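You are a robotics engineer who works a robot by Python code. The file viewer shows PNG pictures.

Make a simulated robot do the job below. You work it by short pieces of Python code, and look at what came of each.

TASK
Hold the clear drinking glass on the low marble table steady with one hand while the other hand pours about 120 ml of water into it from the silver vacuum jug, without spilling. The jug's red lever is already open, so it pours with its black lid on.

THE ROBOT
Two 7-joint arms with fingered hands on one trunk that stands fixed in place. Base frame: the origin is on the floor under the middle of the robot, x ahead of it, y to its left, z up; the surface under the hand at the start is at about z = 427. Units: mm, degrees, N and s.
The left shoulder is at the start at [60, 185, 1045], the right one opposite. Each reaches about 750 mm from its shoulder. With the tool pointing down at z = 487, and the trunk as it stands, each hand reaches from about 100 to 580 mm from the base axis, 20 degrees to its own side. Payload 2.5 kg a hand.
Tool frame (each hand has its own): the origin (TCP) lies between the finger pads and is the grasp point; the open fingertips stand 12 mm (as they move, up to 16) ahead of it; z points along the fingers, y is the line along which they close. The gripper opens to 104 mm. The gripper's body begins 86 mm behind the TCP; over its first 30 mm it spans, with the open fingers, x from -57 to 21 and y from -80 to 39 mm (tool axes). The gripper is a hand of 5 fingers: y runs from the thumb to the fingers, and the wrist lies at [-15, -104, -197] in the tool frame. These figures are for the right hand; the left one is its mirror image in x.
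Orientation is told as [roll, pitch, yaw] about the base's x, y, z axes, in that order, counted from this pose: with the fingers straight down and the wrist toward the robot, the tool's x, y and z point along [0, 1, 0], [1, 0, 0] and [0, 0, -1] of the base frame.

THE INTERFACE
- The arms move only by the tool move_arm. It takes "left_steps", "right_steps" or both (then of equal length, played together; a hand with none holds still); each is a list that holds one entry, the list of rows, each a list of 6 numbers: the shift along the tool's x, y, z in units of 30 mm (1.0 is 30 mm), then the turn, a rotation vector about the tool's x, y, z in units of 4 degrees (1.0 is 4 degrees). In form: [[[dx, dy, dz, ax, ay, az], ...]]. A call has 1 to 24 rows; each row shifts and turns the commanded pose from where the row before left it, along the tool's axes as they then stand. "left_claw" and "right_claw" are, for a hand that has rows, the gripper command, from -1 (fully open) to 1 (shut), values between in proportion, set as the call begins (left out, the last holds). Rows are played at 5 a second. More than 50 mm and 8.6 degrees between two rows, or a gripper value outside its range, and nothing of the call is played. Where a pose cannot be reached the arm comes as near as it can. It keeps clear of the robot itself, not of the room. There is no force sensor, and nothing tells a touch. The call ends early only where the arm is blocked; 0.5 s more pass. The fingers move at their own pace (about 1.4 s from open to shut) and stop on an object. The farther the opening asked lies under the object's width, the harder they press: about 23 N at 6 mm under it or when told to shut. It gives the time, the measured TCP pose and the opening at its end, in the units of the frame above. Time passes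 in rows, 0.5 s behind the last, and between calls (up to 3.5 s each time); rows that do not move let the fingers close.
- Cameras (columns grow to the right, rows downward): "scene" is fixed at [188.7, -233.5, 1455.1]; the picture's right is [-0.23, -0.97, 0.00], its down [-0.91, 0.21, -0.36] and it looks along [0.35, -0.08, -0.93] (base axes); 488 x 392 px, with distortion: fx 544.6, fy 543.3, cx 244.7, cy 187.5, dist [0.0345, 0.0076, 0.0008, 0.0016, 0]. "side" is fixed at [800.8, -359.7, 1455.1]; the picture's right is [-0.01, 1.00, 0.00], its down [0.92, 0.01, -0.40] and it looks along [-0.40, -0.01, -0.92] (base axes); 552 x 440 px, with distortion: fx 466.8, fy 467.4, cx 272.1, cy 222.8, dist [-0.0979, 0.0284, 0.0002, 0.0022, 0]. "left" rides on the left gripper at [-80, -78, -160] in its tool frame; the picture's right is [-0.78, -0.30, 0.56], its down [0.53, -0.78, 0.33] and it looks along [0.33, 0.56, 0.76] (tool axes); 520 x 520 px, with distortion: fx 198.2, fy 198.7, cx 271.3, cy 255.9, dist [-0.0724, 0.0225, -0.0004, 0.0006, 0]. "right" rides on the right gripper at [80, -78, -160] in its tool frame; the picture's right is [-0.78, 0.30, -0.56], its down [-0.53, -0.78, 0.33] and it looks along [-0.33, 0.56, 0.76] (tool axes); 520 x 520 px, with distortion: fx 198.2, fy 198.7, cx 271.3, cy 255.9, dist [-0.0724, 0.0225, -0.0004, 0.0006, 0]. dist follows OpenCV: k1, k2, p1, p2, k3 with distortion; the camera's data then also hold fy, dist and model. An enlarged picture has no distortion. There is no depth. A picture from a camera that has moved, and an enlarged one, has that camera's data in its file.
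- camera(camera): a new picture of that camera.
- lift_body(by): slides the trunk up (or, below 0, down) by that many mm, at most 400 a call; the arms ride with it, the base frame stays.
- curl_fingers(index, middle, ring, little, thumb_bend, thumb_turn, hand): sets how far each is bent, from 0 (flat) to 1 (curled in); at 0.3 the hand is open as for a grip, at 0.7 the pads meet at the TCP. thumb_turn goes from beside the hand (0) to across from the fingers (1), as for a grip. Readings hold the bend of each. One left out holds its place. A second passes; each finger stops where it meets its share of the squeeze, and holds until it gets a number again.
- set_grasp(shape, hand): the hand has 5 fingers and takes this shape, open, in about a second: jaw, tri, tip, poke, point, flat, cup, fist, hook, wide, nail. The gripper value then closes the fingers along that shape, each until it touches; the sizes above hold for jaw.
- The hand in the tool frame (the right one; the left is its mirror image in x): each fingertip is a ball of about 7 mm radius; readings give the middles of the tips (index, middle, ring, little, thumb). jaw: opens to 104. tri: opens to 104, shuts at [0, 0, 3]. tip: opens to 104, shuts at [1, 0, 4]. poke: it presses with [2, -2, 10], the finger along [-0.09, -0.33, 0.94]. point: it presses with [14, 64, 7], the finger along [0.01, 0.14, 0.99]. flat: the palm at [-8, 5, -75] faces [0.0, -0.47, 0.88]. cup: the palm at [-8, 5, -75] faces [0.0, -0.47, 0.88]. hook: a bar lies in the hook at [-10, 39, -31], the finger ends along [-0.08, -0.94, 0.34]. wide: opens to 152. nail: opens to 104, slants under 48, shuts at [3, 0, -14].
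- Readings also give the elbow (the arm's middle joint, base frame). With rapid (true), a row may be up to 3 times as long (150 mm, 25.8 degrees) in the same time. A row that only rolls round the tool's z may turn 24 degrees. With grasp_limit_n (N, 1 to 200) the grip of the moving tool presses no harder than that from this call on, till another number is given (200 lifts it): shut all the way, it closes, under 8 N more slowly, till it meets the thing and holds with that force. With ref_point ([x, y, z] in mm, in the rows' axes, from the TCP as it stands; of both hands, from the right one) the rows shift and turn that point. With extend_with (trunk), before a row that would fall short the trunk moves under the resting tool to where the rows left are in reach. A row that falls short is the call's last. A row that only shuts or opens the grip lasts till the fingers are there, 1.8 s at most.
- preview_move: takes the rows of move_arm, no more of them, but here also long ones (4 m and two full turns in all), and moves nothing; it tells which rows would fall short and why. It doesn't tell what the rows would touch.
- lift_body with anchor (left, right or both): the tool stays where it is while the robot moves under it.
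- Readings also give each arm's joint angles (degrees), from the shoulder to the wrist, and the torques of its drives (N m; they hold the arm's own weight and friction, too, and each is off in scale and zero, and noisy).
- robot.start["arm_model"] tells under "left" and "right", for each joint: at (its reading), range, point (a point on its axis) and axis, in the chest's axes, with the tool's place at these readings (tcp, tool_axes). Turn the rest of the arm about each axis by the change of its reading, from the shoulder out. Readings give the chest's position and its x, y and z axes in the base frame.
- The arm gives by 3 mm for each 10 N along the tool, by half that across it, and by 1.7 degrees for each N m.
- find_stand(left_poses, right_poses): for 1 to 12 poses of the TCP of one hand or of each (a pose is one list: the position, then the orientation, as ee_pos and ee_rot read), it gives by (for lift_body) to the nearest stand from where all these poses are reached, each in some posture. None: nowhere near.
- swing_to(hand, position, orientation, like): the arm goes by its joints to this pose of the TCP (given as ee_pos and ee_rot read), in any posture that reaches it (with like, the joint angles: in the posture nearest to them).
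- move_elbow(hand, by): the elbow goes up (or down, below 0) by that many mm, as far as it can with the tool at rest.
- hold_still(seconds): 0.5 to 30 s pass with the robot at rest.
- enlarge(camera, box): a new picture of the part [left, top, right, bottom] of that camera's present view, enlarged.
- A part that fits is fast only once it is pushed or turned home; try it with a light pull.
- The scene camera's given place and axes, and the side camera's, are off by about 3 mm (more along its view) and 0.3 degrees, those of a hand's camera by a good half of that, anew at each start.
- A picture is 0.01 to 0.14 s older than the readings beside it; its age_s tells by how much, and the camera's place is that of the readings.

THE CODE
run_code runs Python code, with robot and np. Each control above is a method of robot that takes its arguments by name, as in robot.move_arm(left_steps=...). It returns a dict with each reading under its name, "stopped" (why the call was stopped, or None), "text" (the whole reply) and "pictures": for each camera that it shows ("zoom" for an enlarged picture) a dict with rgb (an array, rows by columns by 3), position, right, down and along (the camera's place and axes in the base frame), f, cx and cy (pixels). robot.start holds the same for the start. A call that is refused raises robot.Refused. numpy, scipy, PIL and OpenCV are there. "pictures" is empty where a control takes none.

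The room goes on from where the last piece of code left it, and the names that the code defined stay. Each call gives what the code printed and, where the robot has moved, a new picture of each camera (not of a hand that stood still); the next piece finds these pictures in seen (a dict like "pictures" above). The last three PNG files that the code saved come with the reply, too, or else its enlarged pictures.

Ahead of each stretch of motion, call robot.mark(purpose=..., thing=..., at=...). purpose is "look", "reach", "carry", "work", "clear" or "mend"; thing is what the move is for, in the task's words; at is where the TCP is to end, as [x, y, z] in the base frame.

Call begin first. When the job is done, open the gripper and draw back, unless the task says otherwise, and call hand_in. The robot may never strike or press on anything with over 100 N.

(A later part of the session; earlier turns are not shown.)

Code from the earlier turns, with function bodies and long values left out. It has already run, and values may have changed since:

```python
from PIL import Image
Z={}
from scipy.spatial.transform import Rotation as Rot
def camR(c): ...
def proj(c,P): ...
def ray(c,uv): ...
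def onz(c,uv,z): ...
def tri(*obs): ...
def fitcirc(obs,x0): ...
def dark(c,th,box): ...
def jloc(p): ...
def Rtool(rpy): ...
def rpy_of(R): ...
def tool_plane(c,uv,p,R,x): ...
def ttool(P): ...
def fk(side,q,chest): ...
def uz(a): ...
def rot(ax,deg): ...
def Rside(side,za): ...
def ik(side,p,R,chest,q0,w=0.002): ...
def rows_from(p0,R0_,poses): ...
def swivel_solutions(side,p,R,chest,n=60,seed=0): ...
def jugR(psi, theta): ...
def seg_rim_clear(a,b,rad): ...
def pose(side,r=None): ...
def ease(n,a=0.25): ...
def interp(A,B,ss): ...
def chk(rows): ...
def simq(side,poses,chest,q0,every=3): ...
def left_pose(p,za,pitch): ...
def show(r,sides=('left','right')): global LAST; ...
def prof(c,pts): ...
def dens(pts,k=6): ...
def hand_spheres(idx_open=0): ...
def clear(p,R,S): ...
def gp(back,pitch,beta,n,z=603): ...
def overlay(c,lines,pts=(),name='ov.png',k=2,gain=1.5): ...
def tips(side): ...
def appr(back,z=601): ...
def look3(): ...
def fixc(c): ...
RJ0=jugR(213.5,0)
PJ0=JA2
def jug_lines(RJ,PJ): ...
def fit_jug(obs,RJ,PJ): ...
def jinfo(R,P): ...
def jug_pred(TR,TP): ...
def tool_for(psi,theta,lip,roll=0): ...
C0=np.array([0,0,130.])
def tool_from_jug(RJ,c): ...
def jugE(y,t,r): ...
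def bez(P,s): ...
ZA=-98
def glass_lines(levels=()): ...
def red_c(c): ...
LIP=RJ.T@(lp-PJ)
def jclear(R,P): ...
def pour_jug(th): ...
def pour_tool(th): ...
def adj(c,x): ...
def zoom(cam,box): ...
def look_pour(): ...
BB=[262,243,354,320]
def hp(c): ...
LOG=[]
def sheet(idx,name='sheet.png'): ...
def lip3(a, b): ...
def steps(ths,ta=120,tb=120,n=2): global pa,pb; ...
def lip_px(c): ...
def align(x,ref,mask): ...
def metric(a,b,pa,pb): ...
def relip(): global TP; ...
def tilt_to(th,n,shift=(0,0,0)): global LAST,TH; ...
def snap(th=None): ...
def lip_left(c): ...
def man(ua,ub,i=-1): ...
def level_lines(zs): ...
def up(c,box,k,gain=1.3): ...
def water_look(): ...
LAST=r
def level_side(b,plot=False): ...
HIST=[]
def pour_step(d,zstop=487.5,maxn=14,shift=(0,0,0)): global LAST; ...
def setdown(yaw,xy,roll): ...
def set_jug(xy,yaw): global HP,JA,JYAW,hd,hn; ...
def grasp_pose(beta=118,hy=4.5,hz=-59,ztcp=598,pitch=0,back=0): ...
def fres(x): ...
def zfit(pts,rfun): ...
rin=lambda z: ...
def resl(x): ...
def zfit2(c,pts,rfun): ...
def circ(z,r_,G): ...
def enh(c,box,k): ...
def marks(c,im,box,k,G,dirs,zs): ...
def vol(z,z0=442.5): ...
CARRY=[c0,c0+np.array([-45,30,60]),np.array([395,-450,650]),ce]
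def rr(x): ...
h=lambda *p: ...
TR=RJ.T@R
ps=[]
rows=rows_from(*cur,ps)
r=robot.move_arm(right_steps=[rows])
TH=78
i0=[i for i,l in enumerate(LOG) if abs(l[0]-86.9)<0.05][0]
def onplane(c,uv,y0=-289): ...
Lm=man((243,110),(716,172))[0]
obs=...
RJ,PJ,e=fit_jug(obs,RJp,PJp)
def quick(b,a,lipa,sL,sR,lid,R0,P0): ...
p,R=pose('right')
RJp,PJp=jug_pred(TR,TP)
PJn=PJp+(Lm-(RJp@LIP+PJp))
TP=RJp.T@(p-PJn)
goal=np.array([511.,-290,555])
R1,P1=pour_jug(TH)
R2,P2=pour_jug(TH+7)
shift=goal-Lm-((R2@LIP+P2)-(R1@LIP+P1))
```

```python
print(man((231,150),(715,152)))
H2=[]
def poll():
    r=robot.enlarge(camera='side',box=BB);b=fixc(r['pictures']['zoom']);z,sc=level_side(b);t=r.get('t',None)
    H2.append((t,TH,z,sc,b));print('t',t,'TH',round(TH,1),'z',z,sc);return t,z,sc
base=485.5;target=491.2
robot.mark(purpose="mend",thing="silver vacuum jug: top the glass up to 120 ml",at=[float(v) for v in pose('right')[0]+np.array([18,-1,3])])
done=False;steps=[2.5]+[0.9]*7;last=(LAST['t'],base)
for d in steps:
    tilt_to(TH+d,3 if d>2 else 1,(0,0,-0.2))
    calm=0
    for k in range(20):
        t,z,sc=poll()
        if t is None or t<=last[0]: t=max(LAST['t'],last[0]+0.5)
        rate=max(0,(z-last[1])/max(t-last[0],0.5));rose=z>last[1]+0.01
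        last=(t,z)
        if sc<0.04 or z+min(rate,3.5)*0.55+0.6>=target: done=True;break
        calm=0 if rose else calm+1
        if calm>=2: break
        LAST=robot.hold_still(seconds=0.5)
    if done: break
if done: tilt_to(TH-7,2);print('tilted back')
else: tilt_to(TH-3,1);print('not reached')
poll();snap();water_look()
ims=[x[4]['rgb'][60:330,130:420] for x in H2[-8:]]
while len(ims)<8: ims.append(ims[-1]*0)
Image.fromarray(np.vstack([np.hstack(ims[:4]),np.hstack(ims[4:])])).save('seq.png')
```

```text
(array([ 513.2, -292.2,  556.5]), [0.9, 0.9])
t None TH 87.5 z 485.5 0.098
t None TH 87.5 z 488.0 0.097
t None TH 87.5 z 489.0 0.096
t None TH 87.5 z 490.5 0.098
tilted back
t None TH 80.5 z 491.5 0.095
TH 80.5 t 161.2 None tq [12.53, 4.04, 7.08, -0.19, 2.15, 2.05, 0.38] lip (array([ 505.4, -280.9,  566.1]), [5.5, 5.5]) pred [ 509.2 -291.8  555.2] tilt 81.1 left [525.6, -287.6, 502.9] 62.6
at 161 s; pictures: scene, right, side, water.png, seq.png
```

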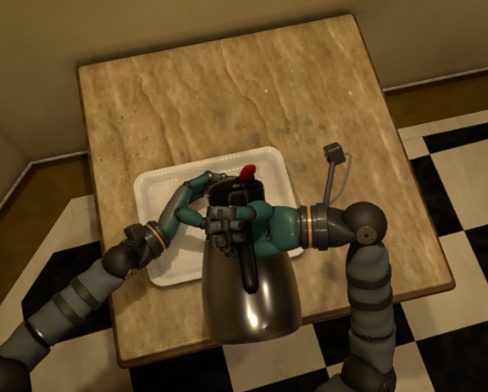

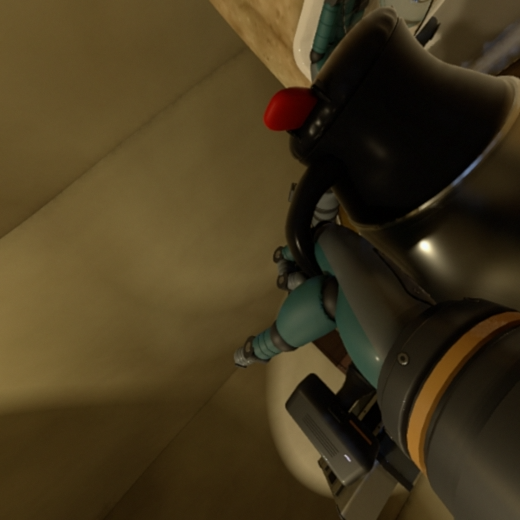

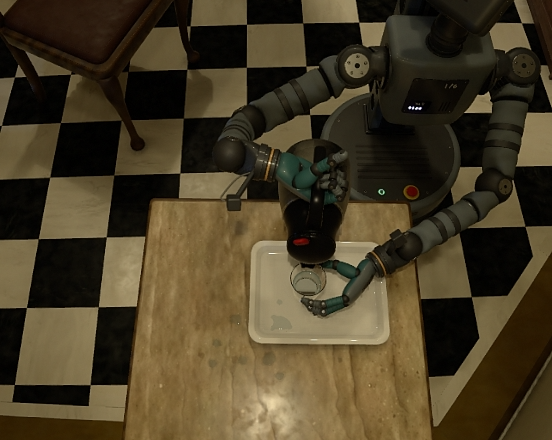

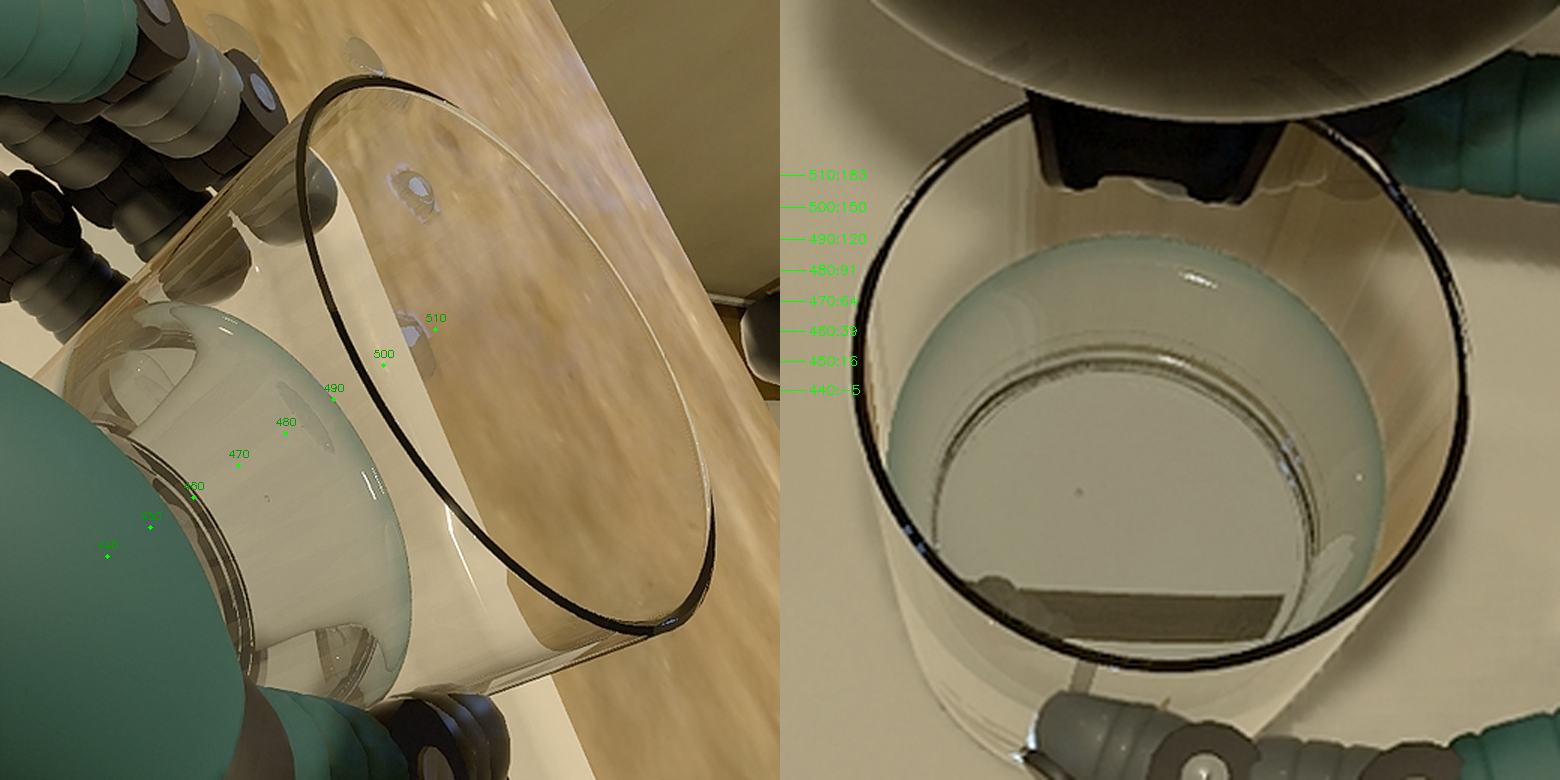

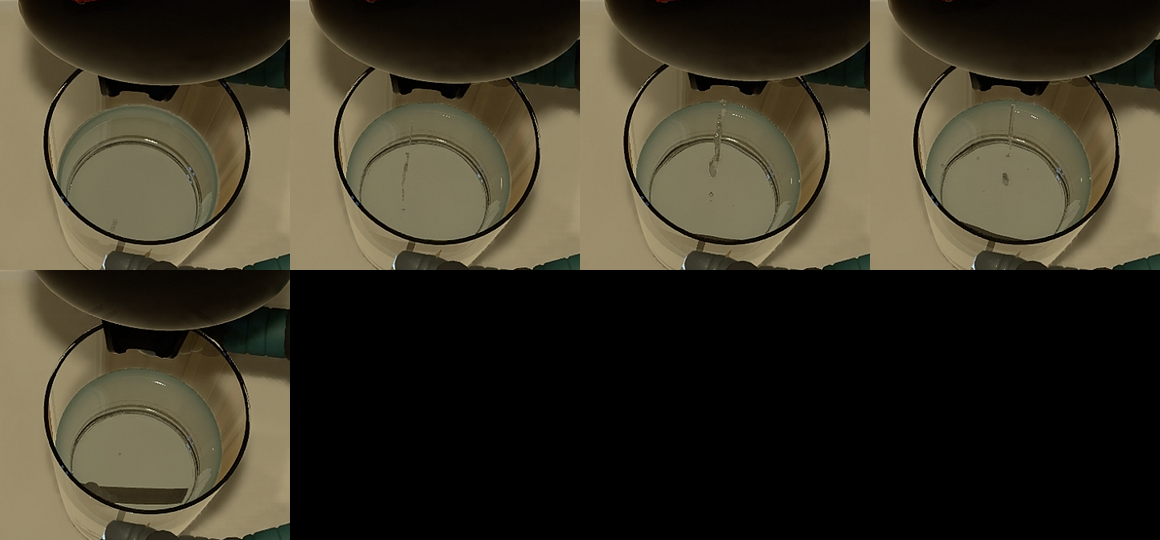

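```python
Rj0=jugE(-7,9.4,-0.1);Pj0=np.array([343.3,-270,521.2]);TRa=Rj0.T@Rtool([90.1,-2.5,24.4]);TPa=Rj0.T@(np.array([233.3,-197.3,711.8])-Pj0)
cur=pose('right');print(cur[0],rpy_of(cur[1]))
endp=np.array([240.,-218,714]);endR=Rtool([87,-5,20])
ss=ease(18);sl=interp(cur,(endp,endR),ss)
ps=[(bez([cur[0],cur[0]+np.array([-70,2,3]),(285,-218,762),endp],s),q[1]) for s,q in zip(ss,sl)]
for pp,RR in ps:
    o=[]
    for tr,tp in ((TR,TP),(TRa,TPa)):
        Rj=RR@tr.T;Pj=pp-Rj@tp;o+=[np.round(Rj@LIP+Pj),round(Rot.from_matrix(Rj).as_euler('ZYX',degrees=True)[1]),jclear(Rj,Pj)]
    print(*o)
rows=rows_from(*cur,ps);print(chk(rows));print(robot.preview_move(right_steps=[rows])['text'][:200])
```

```text
[ 419.2 -226.2  760.8] [158.7  57.3  60.8]
[ 511. -293.  558.] 80 [96. 88. 20. 48.] [ 468. -295.  539.] 89 [109.  87.  20.  29.]
[ 513. -294.  563.] 77 [92. 86. 26. 54.] [ 471. -297.  543.] 86 [104.  91.  18.  31.]
[ 517. -296.  572.] 73 [86. 83. 34. 62.] [ 476. -299.  549.] 82 [97. 95. 17. 35.]
[ 520. -299.  584.] 68 [80. 79. 47. 64.] [ 482. -303.  558.] 77 [88. 92. 22. 44.]
[ 523. -302.  600.] 62 [74. 74. 55. 67.] [ 488. -306.  570.] 71 [78. 88. 33. 56.]
[ 525. -304.  617.] 56 [71. 70. 58. 69.] [ 493. -309.  584.] 65 [70. 82. 46. 70.]
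[ 525. -306.  635.] 51 [70. 65. 61. 70.] [ 496. -311.  598.] 60 [63. 78. 61. 79.]
[ 523. -307.  653.] 45 [71. 61. 63. 70.] [ 498. -313.  614.] 54 [59. 72. 72. 80.]
[ 520. -308.  672.] 39 [74. 58. 64. 69.] [ 499. -315.  631.] 48 [58. 67. 74. 81.]
[ 515. -309.  691.] 33 [79. 57. 63. 68.] [ 498. -317.  649.] 42 [58. 61. 75. 80.]
[ 508. -309.  710.] 27 [86. 61. 63. 66.] [ 496. -318.  666.] 36 [61. 55. 75. 77.]
[ 499. -309.  729.] 21 [94. 69. 61. 63.] [ 491. -319.  684.] 30 [65. 51. 73. 74.]
[ 489. -309.  747.] 16 [103.  78.  59.  61.] [ 485. -319.  701.] 25 [71. 49. 71. 70.]
[ 476. -308.  763.] 10 [113.  88.  57.  60.] [ 477. -319.  718.] 19 [78. 54. 68. 66.]
[ 463. -307.  777.] 5 [122.  97.  56.  60.] [ 468. -319.  732.] 14 [86. 61. 64. 62.]
[ 453. -306.  786.] 1 [127. 102.  55.  63.] [ 461. -319.  742.] 10 [92. 67. 62. 59.]
[ 445. -306.  792.] -2 [129. 105.  55.  65.] [ 455. -319.  748.] 7 [97. 72. 60. 58.]
[ 441. -305.  795.] -3 [130. 107.  56.  66.] [ 452. -318.  751.] 6 [99. 74. 58. 57.]
(np.float64(13.9), np.float64(5.8), 18)
every row is in reach
right fingertips at the last pose, as now bent (base frame): [[257.0, -272.0, 720.0], [255.0, -274.0, 708.0], [256.0, -277.0, 692.0], [235.0, -246.0, 685.0], [184.0, -236.0, 708.
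at 161 s; pictures: scene, side
```

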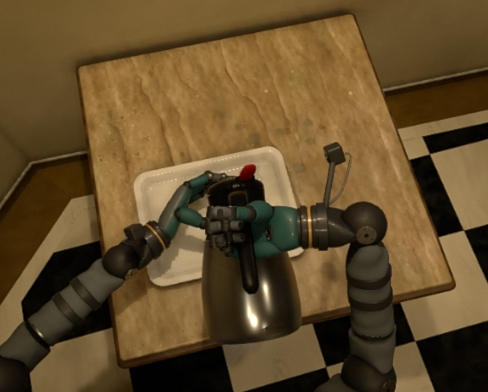

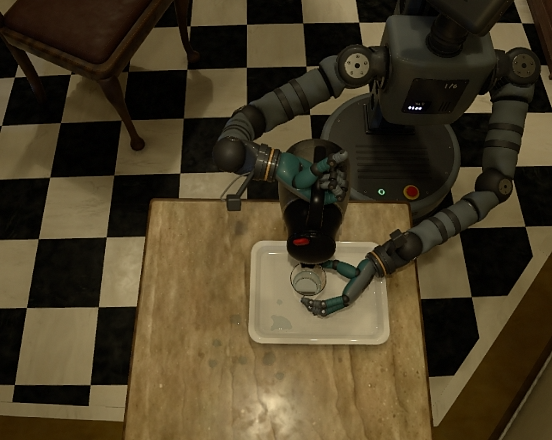

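```python
robot.mark(purpose="carry",thing="silver vacuum jug",at=[float(v) for v in endp])
r=robot.move_arm(right_steps=[rows]);show(r)
TRp,TPp=TR,TP;TR,TP=TRa,TPa
RJp,PJp=jug_pred(TR,TP);jinfo(RJp,PJp)
Z['r']=zoom('right',[270,50,520,300]);print('lever',red_c(Z['r']))
Z['b']=zoom('side',[235,130,375,300]);Z['c']=zoom('scene',[175,160,335,350])
for k in 'bc': overlay(Z[k],jug_lines(RJp,PJp),[RJp@LIP+PJp],f'ov_{k}.png')
print(level_side(zoom('side',BB)))
```

```text
t 165.3 stopped None chest [3.6, -2.3, 637.9]
left [525.4, -287.7, 502.9] [-81.5, 3.0, -8.2] w 62.6 q [66.6, -6.3, -76.9, 56.5, 68.2, -7.8, 81.2] elb [306.2, 136.9, 537.2]
   tq [11.77, -3.99, 4.71, 3.93, 0.0, 1.81, 0.0] bend [0.45, 0.46, 0.47, 0.34, 0.47, 1.0] tips [[-5.7, 40.5, 4.1], [10.8, 38.8, 2.5], [28.3, 38.7, -0.5], [43.4, 54.0, -16.1], [-0.3, -37.7, 2.4]]
right [239.9, -216.2, 714.5] [86.9, -4.7, 20.1] w 66.6 q [22.2, 41.0, 50.2, 119.7, 133.9, -96.1, 69.5] elb [144.4, -373.4, 462.6]
   tq [9.53, 7.04, 3.26, 0.14, 0.92, 3.11, -1.52] bend [0.99, 0.99, 0.97, 0.83, 0.33, 0.99] tips [[3.0, -1.8, -56.1], [-8.2, -6.4, -55.5], [-25.0, -12.7, -57.4], [-27.9, -22.6, -28.9], [0.1, -60.4, 1.4]]
jug yaw,tilt,roll [-11.7   5.9  -1.7] base [ 354.1 -304.6  533.2] lowest [ 422.6 -300.3  525.9] lip [ 451.9 -316.   754.3]
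lever [ 88.8 101.2]
(np.float64(492.0), 0.086)
at 165 s; pictures: scene, right, side, ov_b.png, ov_c.png
```

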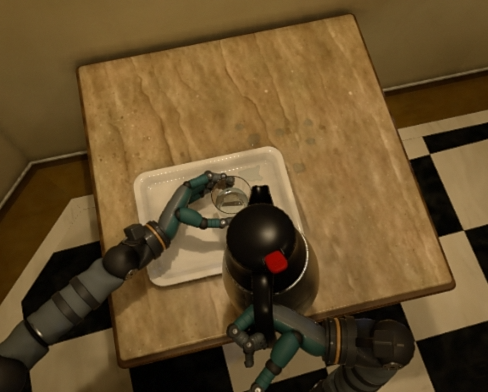

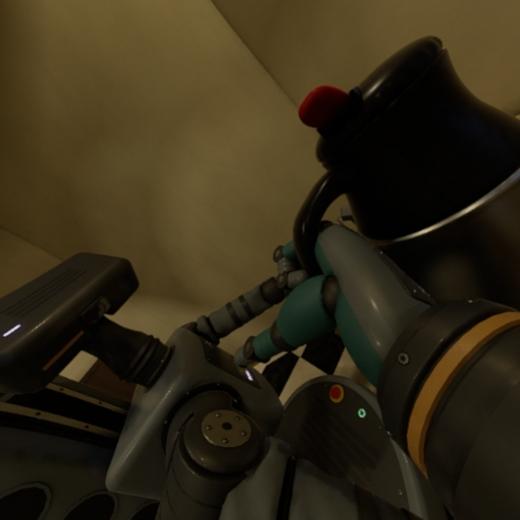

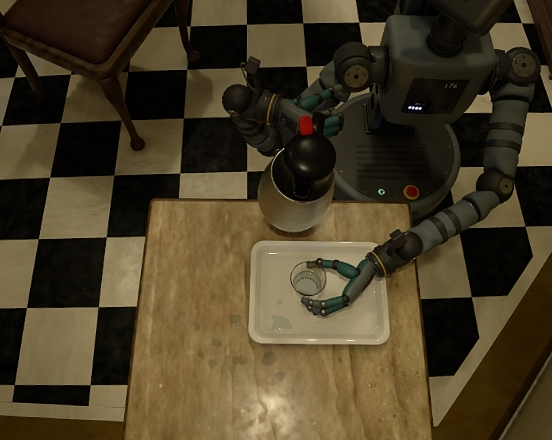

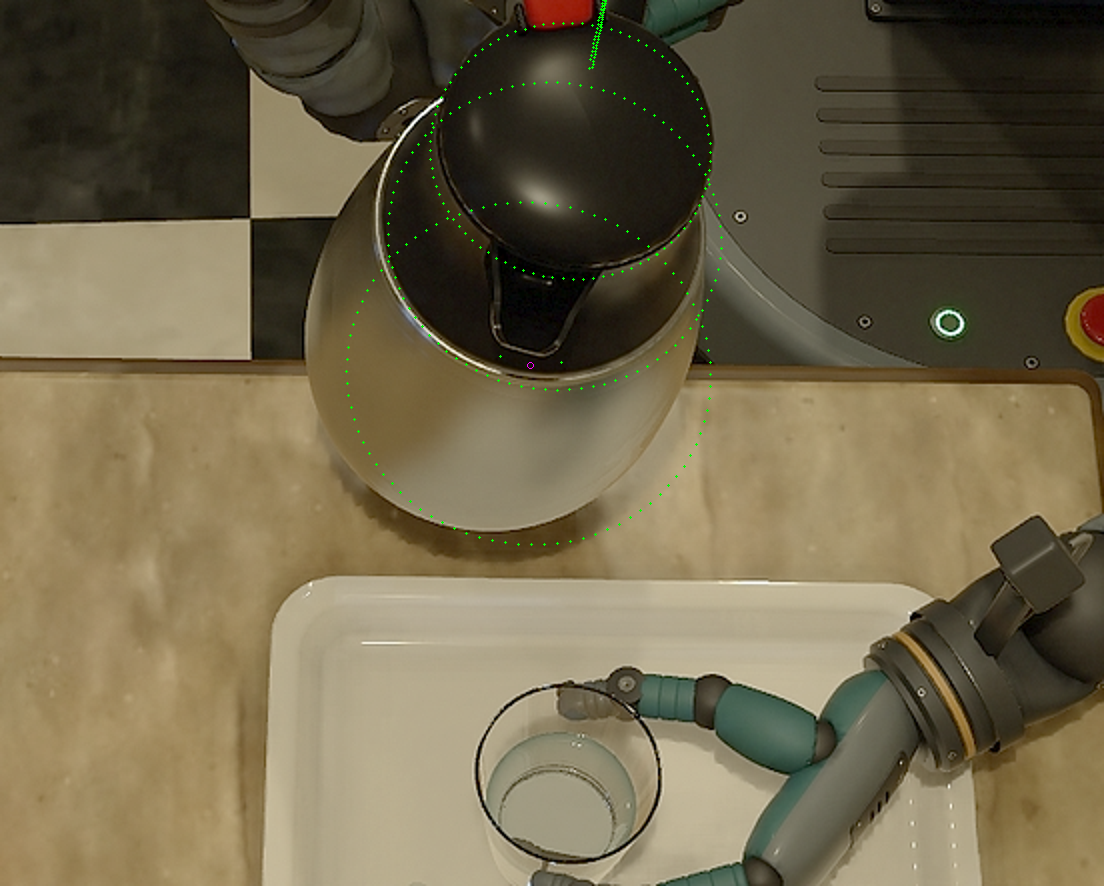

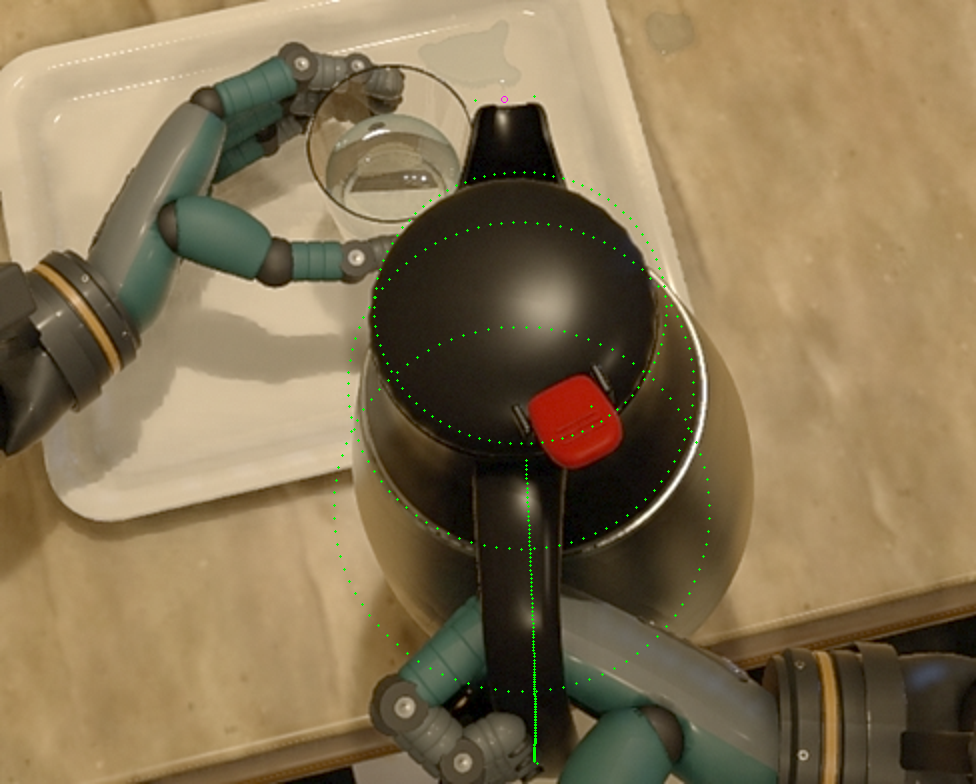

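```python
Z['b2']=zoom('side',[245,100,365,245])
obs=[(Z['b2'],'lever',red_c(Z['b2'])),(Z['c'],'lever',red_c(Z['c'])),(Z['r'],'lever',red_c(Z['r'])),
(Z['b'],'sL',h(499,348)),(Z['b'],'sR',h(555,352)),(Z['c'],'sL',h(540,104)),(Z['c'],'sR',h(482,106)),
(Z['b'],'ring',h([(378,210),(395,145),(430,107),(388,275),(420,325),(470,361),(550,379),(630,360),(690,300),(705,240)])),
(Z['c'],'ring',h([(660,278),(695,330),(706,390),(690,460),(645,520),(590,548),(365,430),(400,500)])),
(Z['b'],'lid',h([(437,140),(455,200),(500,248),(580,269),(660,245),(703,190),(711,130),(690,70)])),
(Z['c'],'lid',h([(370,310),(400,235),(510,179),(600,210),(658,310),(420,425),(490,457)]))]
RJ,PJ,e=fit_jug(obs,RJp,PJp);print(e);jinfo(RJ,PJ)
for k in ('b2','c'): overlay(Z[k],jug_lines(RJ,PJ),[RJ@LIP+PJ],f'ov_{k}.png')
print('CARRY',CARRY if 'CARRY' in globals() else None); jinfo(RJ0,PJ0)
```

```text
1.048199247617353
jug yaw,tilt,roll [-14.    5.6  -6.6] base [ 347.6 -321.2  536.4] lowest [ 402.  -280.2  526.1] lip [ 448.3 -317.2  756.4]
CARRY [array([ 502.4, -563.8,  601.3]), array([ 457.4, -533.8,  661.3]), array([ 395, -450,  650]), array([ 365.2, -272. ,  647.9])]
jug yaw,tilt,roll [-146.5    0.     0. ] base [ 523.  -587.1  427. ] lowest [ 465.4 -625.2  427. ] lip [ 461.5 -630.1  657. ]
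at 165 s; pictures: ov_b2.png, ov_c.png
```

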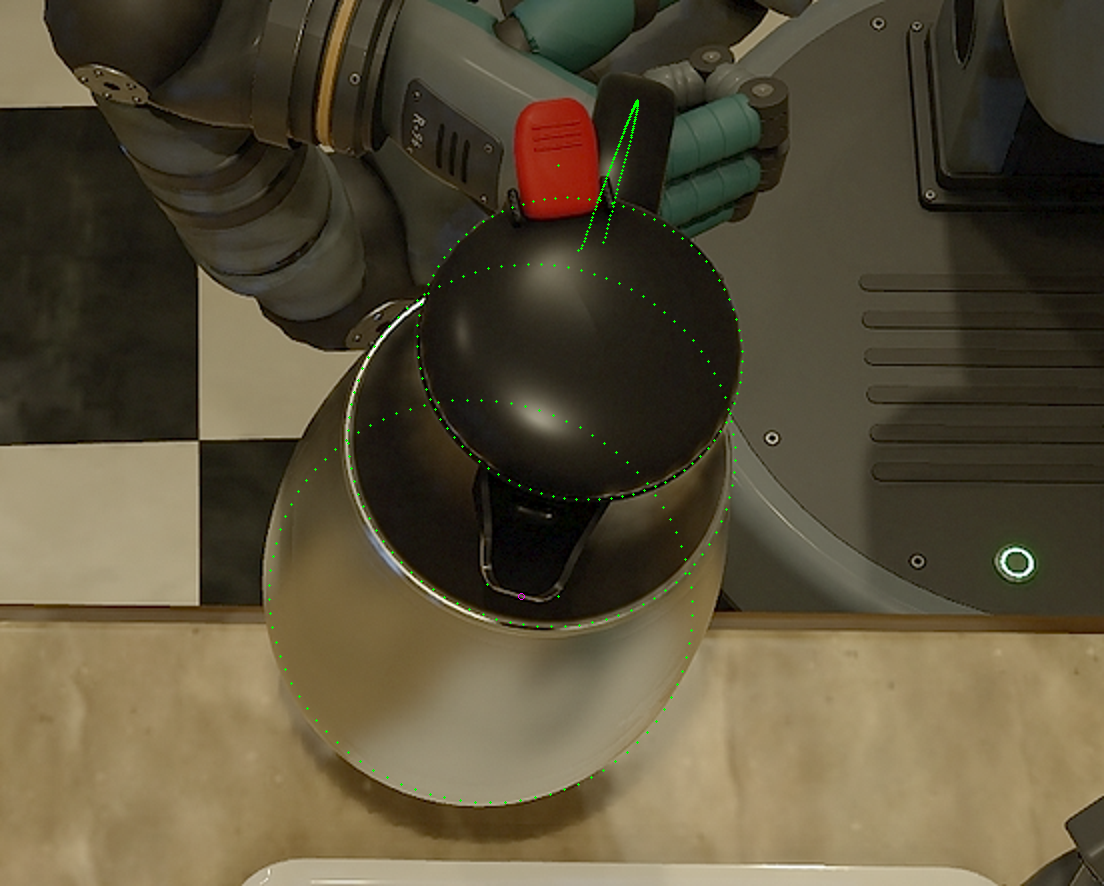

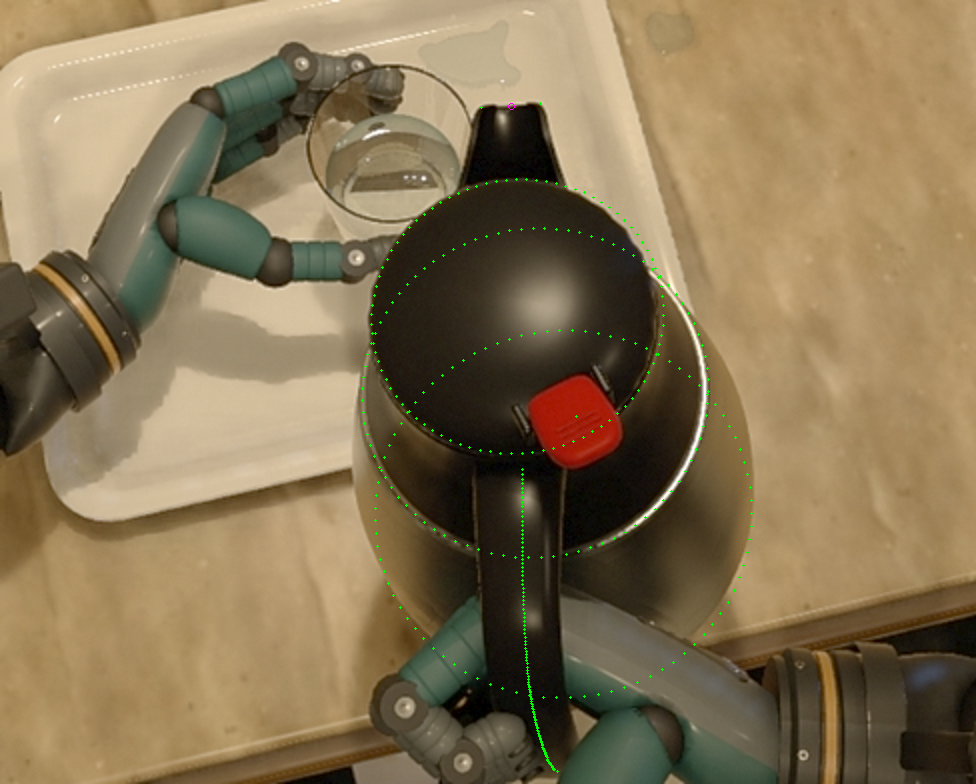

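```python
p,R=pose('right');TR=RJ.T@R;TP=RJ.T@(p-PJ)
c0=PJ+RJ@C0;ce=np.array([519.,-581,427+130+32]);CARRY=[c0,np.array([385,-445,680.]),ce+np.array([-45,30,90]),ce]
e0=Rot.from_matrix(RJ).as_euler('ZYX',degrees=True);e1=np.array([-138.5,2.0,-3.0])
ss=ease(24);JP=[(jugE(*(e0+(e1-e0)*s)),bez(CARRY,s)) for s in ss]
psR=[tool_from_jug(Rj,c) for Rj,c in JP]
rowsR=rows_from(p,R,psR);print(chk(rowsR))
for (Rj,c),(pp,RR) in zip(JP,psR):
    w=pp+RR@np.array([-15,-104,-197]);cam=pp+RR@np.array([80,-78,-160])
    print(np.round(pp),np.round(rpy_of(RR)),jclear(Rj,c-Rj@C0),'wrist',np.round(w),'hand-rim',round(seg_rim_clear(pp,w,45)))
print(robot.preview_move(right_steps=[rowsR])['text'][:300])
```

```text
(np.float64(32.6), np.float64(6.5), 24)
[ 243. -218.  715.] [87. -5. 19.] [100.  75.  68.  67.] wrist [ 209. -438.  702.] hand-rim 262
[ 248. -220.  716.] [87. -5. 16.] [101.  76.  68.  68.] wrist [ 205. -439.  702.] hand-rim 259
[ 257. -225.  717.] [87. -5. 13.] [102.  77.  69.  70.] wrist [ 200. -440.  703.] hand-rim 253
[ 269. -230.  718.] [87. -5.  8.] [103.  78.  70.  73.] wrist [ 196. -441.  704.] hand-rim 243
[ 285. -238.  719.] [87. -5.  3.] [105.  80.  73.  78.] wrist [ 192. -441.  704.] hand-rim 230
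[ 306. -248.  720.] [87. -6. -4.] [106.  81.  76.  84.] wrist [ 191. -439.  705.] hand-rim 215
[ 329. -259.  720.] [ 87.  -6. -10.] [107.  82.  80.  90.] wrist [ 193. -436.  705.] hand-rim 198
[ 353. -271.  720.] [ 87.  -6. -17.] [108.  83.  84.  97.] wrist [ 198. -431.  704.] hand-rim 182
[ 378. -285.  720.] [ 87.  -6. -23.] [108.  83.  89. 105.] wrist [ 206. -426.  703.] hand-rim 167
[ 404. -299.  718.] [ 87.  -7. -29.] [107.  82.  95. 113.] wrist [ 217. -420.  701.] hand-rim 154
[ 430. -314.  716.] [ 87.  -7. -36.] [105.  80. 101. 121.] wrist [ 231. -414.  698.] hand-rim 143
[ 456. -331.  713.] [ 87.  -7. -42.] [103.  78. 107. 130.] wrist [ 248. -408.  694.] hand-rim 135
[ 483. -349.  710.] [ 87.  -7. -49.] [100.  75. 114. 139.] wrist [ 267. -402.  690.] hand-rim 130
[ 509. -368.  705.] [ 87.  -8. -55.] [ 96.  71. 121. 147.] wrist [ 289. -396.  685.] hand-rim 127
[ 535. -387.  700.] [ 88.  -8. -62.] [ 91.  66. 129. 156.] wrist [ 312. -391.  679.] hand-rim 126
[ 559. -407.  693.] [ 88.  -8. -68.] [ 85.  60. 136. 164.] wrist [ 338. -386.  671.] hand-rim 123
[ 582. -428.  685.] [ 88.  -8. -75.] [ 77.  52. 144. 173.] wrist [ 365. -383.  663.] hand-rim 118
[ 604. -450.  676.] [ 88.  -9. -81.] [ 69.  44. 151. 181.] wrist [ 393. -380.  654.] hand-rim 109
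[ 624. -471.  667.] [ 88.  -9. -87.] [ 60.  35. 158. 188.] wrist [ 422. -378.  643.] hand-rim 95
[ 639. -490.  657.] [ 88.  -9. -93.] [ 50.  25. 164. 195.] wrist [ 448. -378.  633.] hand-rim 79
[ 651. -505.  648.] [ 88.  -9. -98.] [ 42.  17. 168. 200.] wrist [ 469. -379.  624.] hand-rim 65
[ 659. -517.  641.] [  88.  -10. -101.] [ 36.  11. 171. 203.] wrist [ 484. -379.  617.] hand-rim 55
[ 664. -525.  636.] [  88.  -10. -103.] [ 31.   6. 173. 206.] wrist [ 495. -380.  611.] hand-rim 49
[ 666. -529.  633.] [  88.  -10. -105.] [ 28.   3. 174. 207.] wrist [ 501. -381.  608.] hand-rim 45
every row is in reach
right fingertips at the last pose, as now bent (base frame): [[615.0, -513.0, 642.0], [615.0, -510.0, 629.0], [614.0, -507.0, 612.0], [644.0, -505.0, 607.0], [685.0, -474.0, 627.0]]
at 165 s; pictures: scene, side
```

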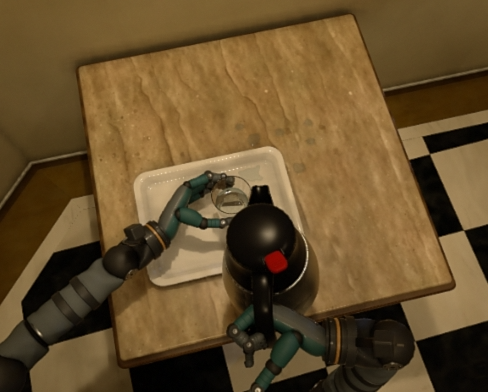

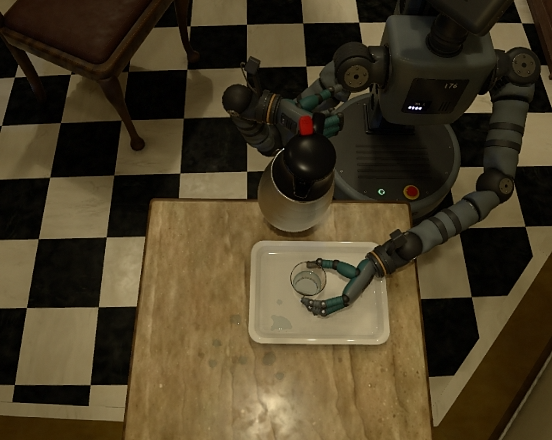

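```python
pl,Rl=pose('left');back=-uz(ZA)
endL=pl+back*200+np.array([-35,0,95])
LB=[pl,pl+back*90+np.array([0,0,4]),pl+back*150+np.array([-10,0,35]),endL]
psL=[(pl,Rl)]*5+[(bez(LB,s),Rl) for s in ease(15)]+[(endL,Rl)]*4
rowsL=rows_from(pl,Rl,psL);print(chk(rowsL),endL)
q=np.array(LAST['right_joint angles'],float);ch=np.array(LAST['chest position'],float)
for i,(pp,RR) in enumerate(psR):
    q,e=ik('right',pp,RR,ch,q,w=0.05);pts=fk('right',q,ch)[2]
    if i>=17: print(i,round(e,1),np.round(pts[3]),np.round(pts[5]),round(seg_rim_clear(pts[3],pts[5],45)))
pv=robot.preview_move(left_steps=[rowsL],right_steps=[rowsR])['text'];print(pv[:100])
assert pv.startswith('every row')
robot.mark(purpose="carry",thing="silver vacuum jug",at=[float(v) for v in psR[-1][0]])
r=robot.move_arm(left_steps=[rowsL],right_steps=[rowsR],left_claw=-1);show(r)
RJp,PJp=jug_pred(TR,TP);jinfo(RJp,PJp)
Z['r']=zoom('right',[270,50,520,300]);print('lever',red_c(Z['r']))
def box(cam,P,w,hh):
    c=fixc(robot.camera(camera=cam)['pictures'][cam]);u,v=proj(c,P)[0];W,H=c['rgb'].shape[1],c['rgb'].shape[0]
    l=int(np.clip(u-w/2,0,W-w));t=int(np.clip(v-hh/2,0,H-hh));return [l,t,l+w,t+hh]
cj=PJp+RJp@np.array([-20,0,150]);BS=box('side',cj,160,140);BC=box('scene',cj,200,170)
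Z['b']=zoom('side',BS);Z['c']=zoom('scene',BC)
for k in 'bc': overlay(Z[k],jug_lines(RJp,PJp),[RJp@LIP+PJp],f'ov_{k}.png')
```

```text
(np.float64(19.9), np.float64(0.0), 24) [518.2 -89.6 597.9]
17 0.0 [ 231. -310.  468.] [ 393. -379.  654.] 119
18 0.0 [ 249. -292.  475.] [ 422. -378.  643.] 93
19 0.0 [ 265. -277.  484.] [ 447. -378.  633.] 71
20 0.0 [ 277. -266.  495.] [ 468. -378.  624.] 54
21 0.0 [ 286. -261.  506.] [ 484. -379.  616.] 42
22 0.0 [ 291. -260.  514.] [ 495. -380.  611.] 35
23 0.0 [ 293. -261.  519.] [ 501. -380.  608.] 32
every row is in reach
left fingertips at the last pose, as now bent (base frame): [[556.0, -101.0, 6
t 171.3 stopped None chest [4.6, -2.0, 638.1]
left [517.8, -91.6, 598.2] [-81.6, 3.1, -8.1] w 96.2 q [78.0, 35.2, -76.9, 94.9, 92.3, -15.3, 75.5] elb [285.1, 323.7, 593.2]
   tq [11.03, -0.07, 6.09, 1.33, -0.02, 1.63, -0.12] bend [0.3, 0.3, 0.3, 0.33, 0.34, 0.98] tips [[-5.5, 58.1, 3.8], [10.6, 58.9, 4.0], [28.4, 58.5, 0.0], [42.2, 54.1, -17.8], [0.2, -60.1, 1.2]]
right [665.4, -529.1, 636.5] [88.8, -9.5, -104.9] w 67.1 q [59.2, 13.5, 26.0, 57.8, -62.3, -27.5, 121.7] elb [294.4, -255.6, 519.1]
   tq [18.57, 5.05, -4.0, 8.54, -1.86, 2.4, -1.43] bend [0.99, 1.0, 0.96, 0.83, 0.33, 0.99] tips [[3.2, -2.1, -56.6], [-8.8, -7.8, -57.1], [-24.5, -12.5, -56.9], [-27.9, -22.6, -28.9], [0.1, -60.4, 1.4]]
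jug yaw,tilt,roll [-138.5    2.6   -2.3] base [ 519.6 -573.5  460.2] lowest [ 510.2 -641.7  455.9] lip [ 463.2 -638.6  686.2]
lever [109.1  93.3]
at 173 s; pictures: scene, right, left, side, ov_b.png, ov_c.png
```

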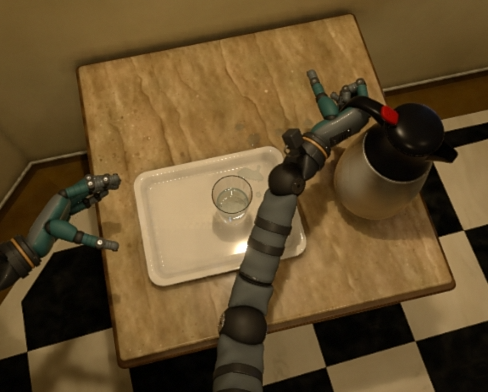

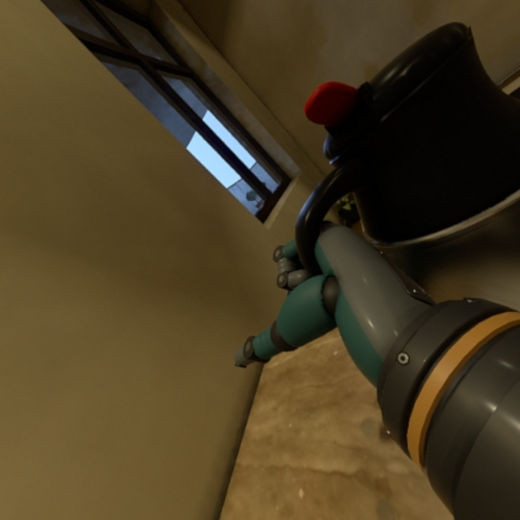

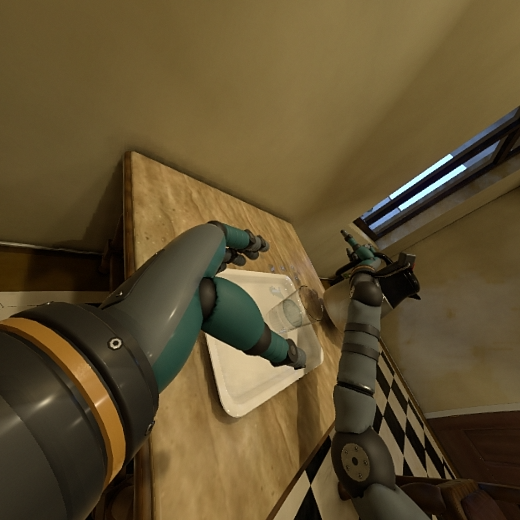

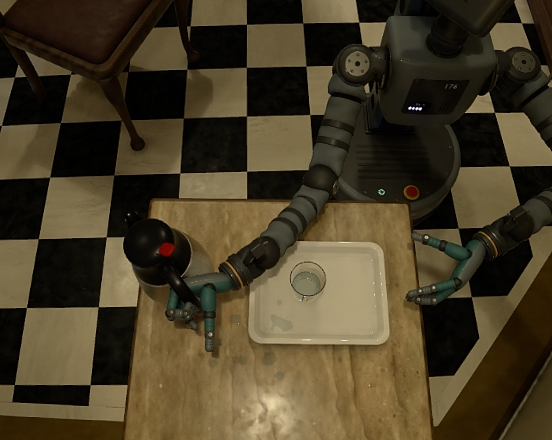

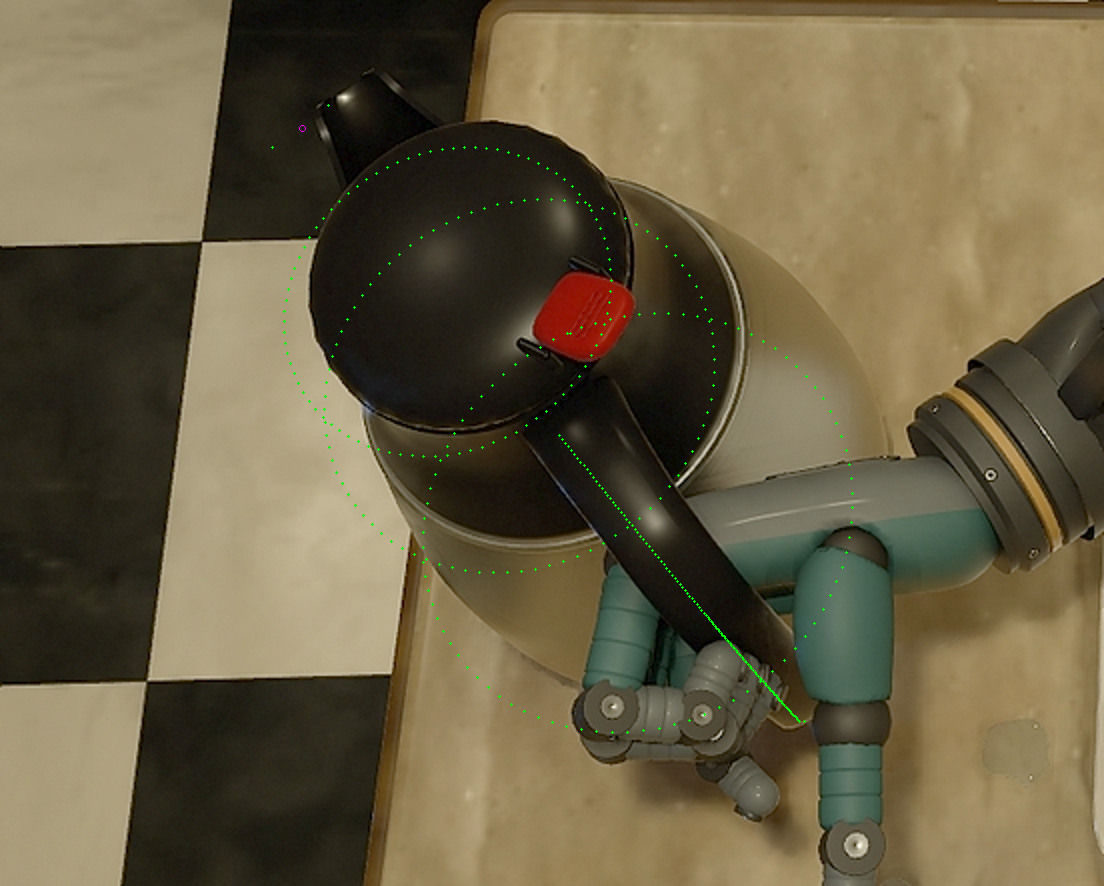

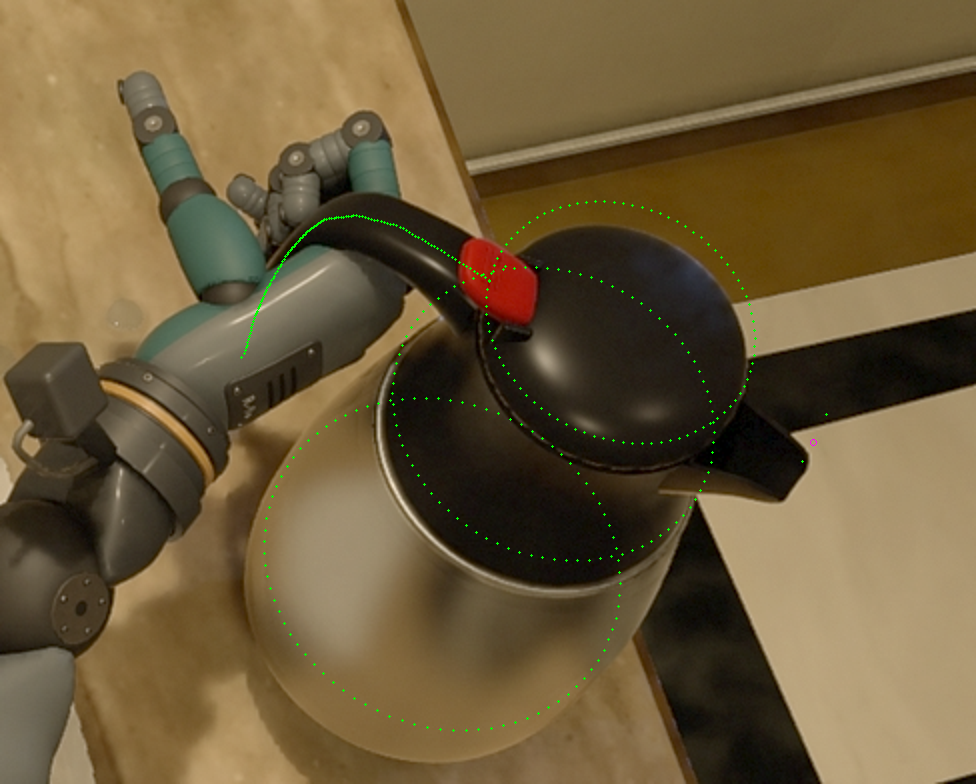

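```python
obs=[(Z['b'],'lever',red_c(Z['b'])),(Z['c'],'lever',red_c(Z['c'])),(Z['r'],'lever',red_c(Z['r'])),
(Z['b'],'sL',h(373,73)),(Z['b'],'sR',h(321,108)),(Z['c'],'sL',h(784,498)),(Z['c'],'sR',h(806,457)),
(Z['b'],'ring',h([(625,182),(690,215),(730,275),(742,340),(725,420),(685,478),(590,538),(520,545),(450,525),(395,480),(368,420)])),
(Z['c'],'ring',h([(385,380),(380,430),(395,490),(440,550),(500,585),(570,594),(640,575),(690,520)])),
(Z['b'],'lid',h([(310,290),(340,200),(410,140),(490,121),(570,143),(620,195),(631,250),(520,418),(450,430),(380,412),(330,365)])),
(Z['c'],'lid',h([(600,226),(680,250),(730,305),(748,370),(720,440),(640,469),(560,450),(505,400),(482,350)]))]
RJ,PJ,e=fit_jug(obs,RJp,PJp);print(e);jinfo(RJ,PJ)
for k in 'bc': overlay(Z[k],jug_lines(RJ,PJ),[RJ@LIP+PJ],f'ov_{k}.png')
p,R=pose('right');TR=RJ.T@R;TP=RJ.T@(p-PJ)
ps=setdown(-140,np.array([517.,-579]),-1.5)
q=np.array(LAST['right_joint angles'],float);ch=np.array(LAST['chest position'],float)
for i,(pp,RR) in enumerate(ps):
    q,e=ik('right',pp,RR,ch,q,w=0.05);pts=fk('right',q,ch)[2]
    print(i,np.round(pp),np.round(rpy_of(RR)),round(e,1),np.round(pts[3]),np.round(pts[5]),round(seg_rim_clear(pts[3],pts[5],45)))
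```

```text
0.916875467327483
jug yaw,tilt,roll [-143.2    3.2   -4.9] base [ 508.  -558.3  460.5] lowest [ 511.2 -626.9  453.6] lip [ 450.7 -627.9  685.1]
0 [ 666. -529.  634.] [  89.  -10. -105.] 0.0 [ 294. -258.  518.] [ 500. -381.  605.] 30
1 [ 668. -529.  629.] [  89.  -11. -104.] 0.0 [ 292. -259.  515.] [ 500. -383.  598.] 28
2 [ 669. -528.  623.] [  89.  -12. -103.] 0.0 [ 290. -262.  513.] [ 500. -386.  589.] 26
3 [ 671. -528.  617.] [  90.  -13. -103.] 0.0 [ 288. -264.  510.] [ 500. -389.  581.] 24
4 [ 673. -528.  612.] [  90.  -14. -102.] 0.0 [ 286. -266.  509.] [ 500. -391.  574.] 23
5 [ 673. -528.  608.] [  90.  -14. -102.] 0.0 [ 285. -266.  507.] [ 500. -391.  569.] 22
6 [ 673. -528.  604.] [  90.  -14. -102.] 0.0 [ 285. -266.  506.] [ 500. -391.  566.] 21
7 [ 673. -528.  601.] [  90.  -14. -102.] 0.0 [ 284. -267.  505.] [ 500. -391.  563.] 21
8 [ 673. -528.  601.] [  90.  -13. -102.] 0.0 [ 284. -267.  505.] [ 500. -391.  561.] 20
9 [ 673. -528.  600.] [  90.  -13. -102.] 0.0 [ 284. -267.  505.] [ 500. -390.  560.] 19
10 [ 673. -528.  599.] [  91.  -12. -102.] 0.0 [ 283. -267.  504.] [ 501. -390.  559.] 19
at 173 s; pictures: ov_b.png, ov_c.png
```

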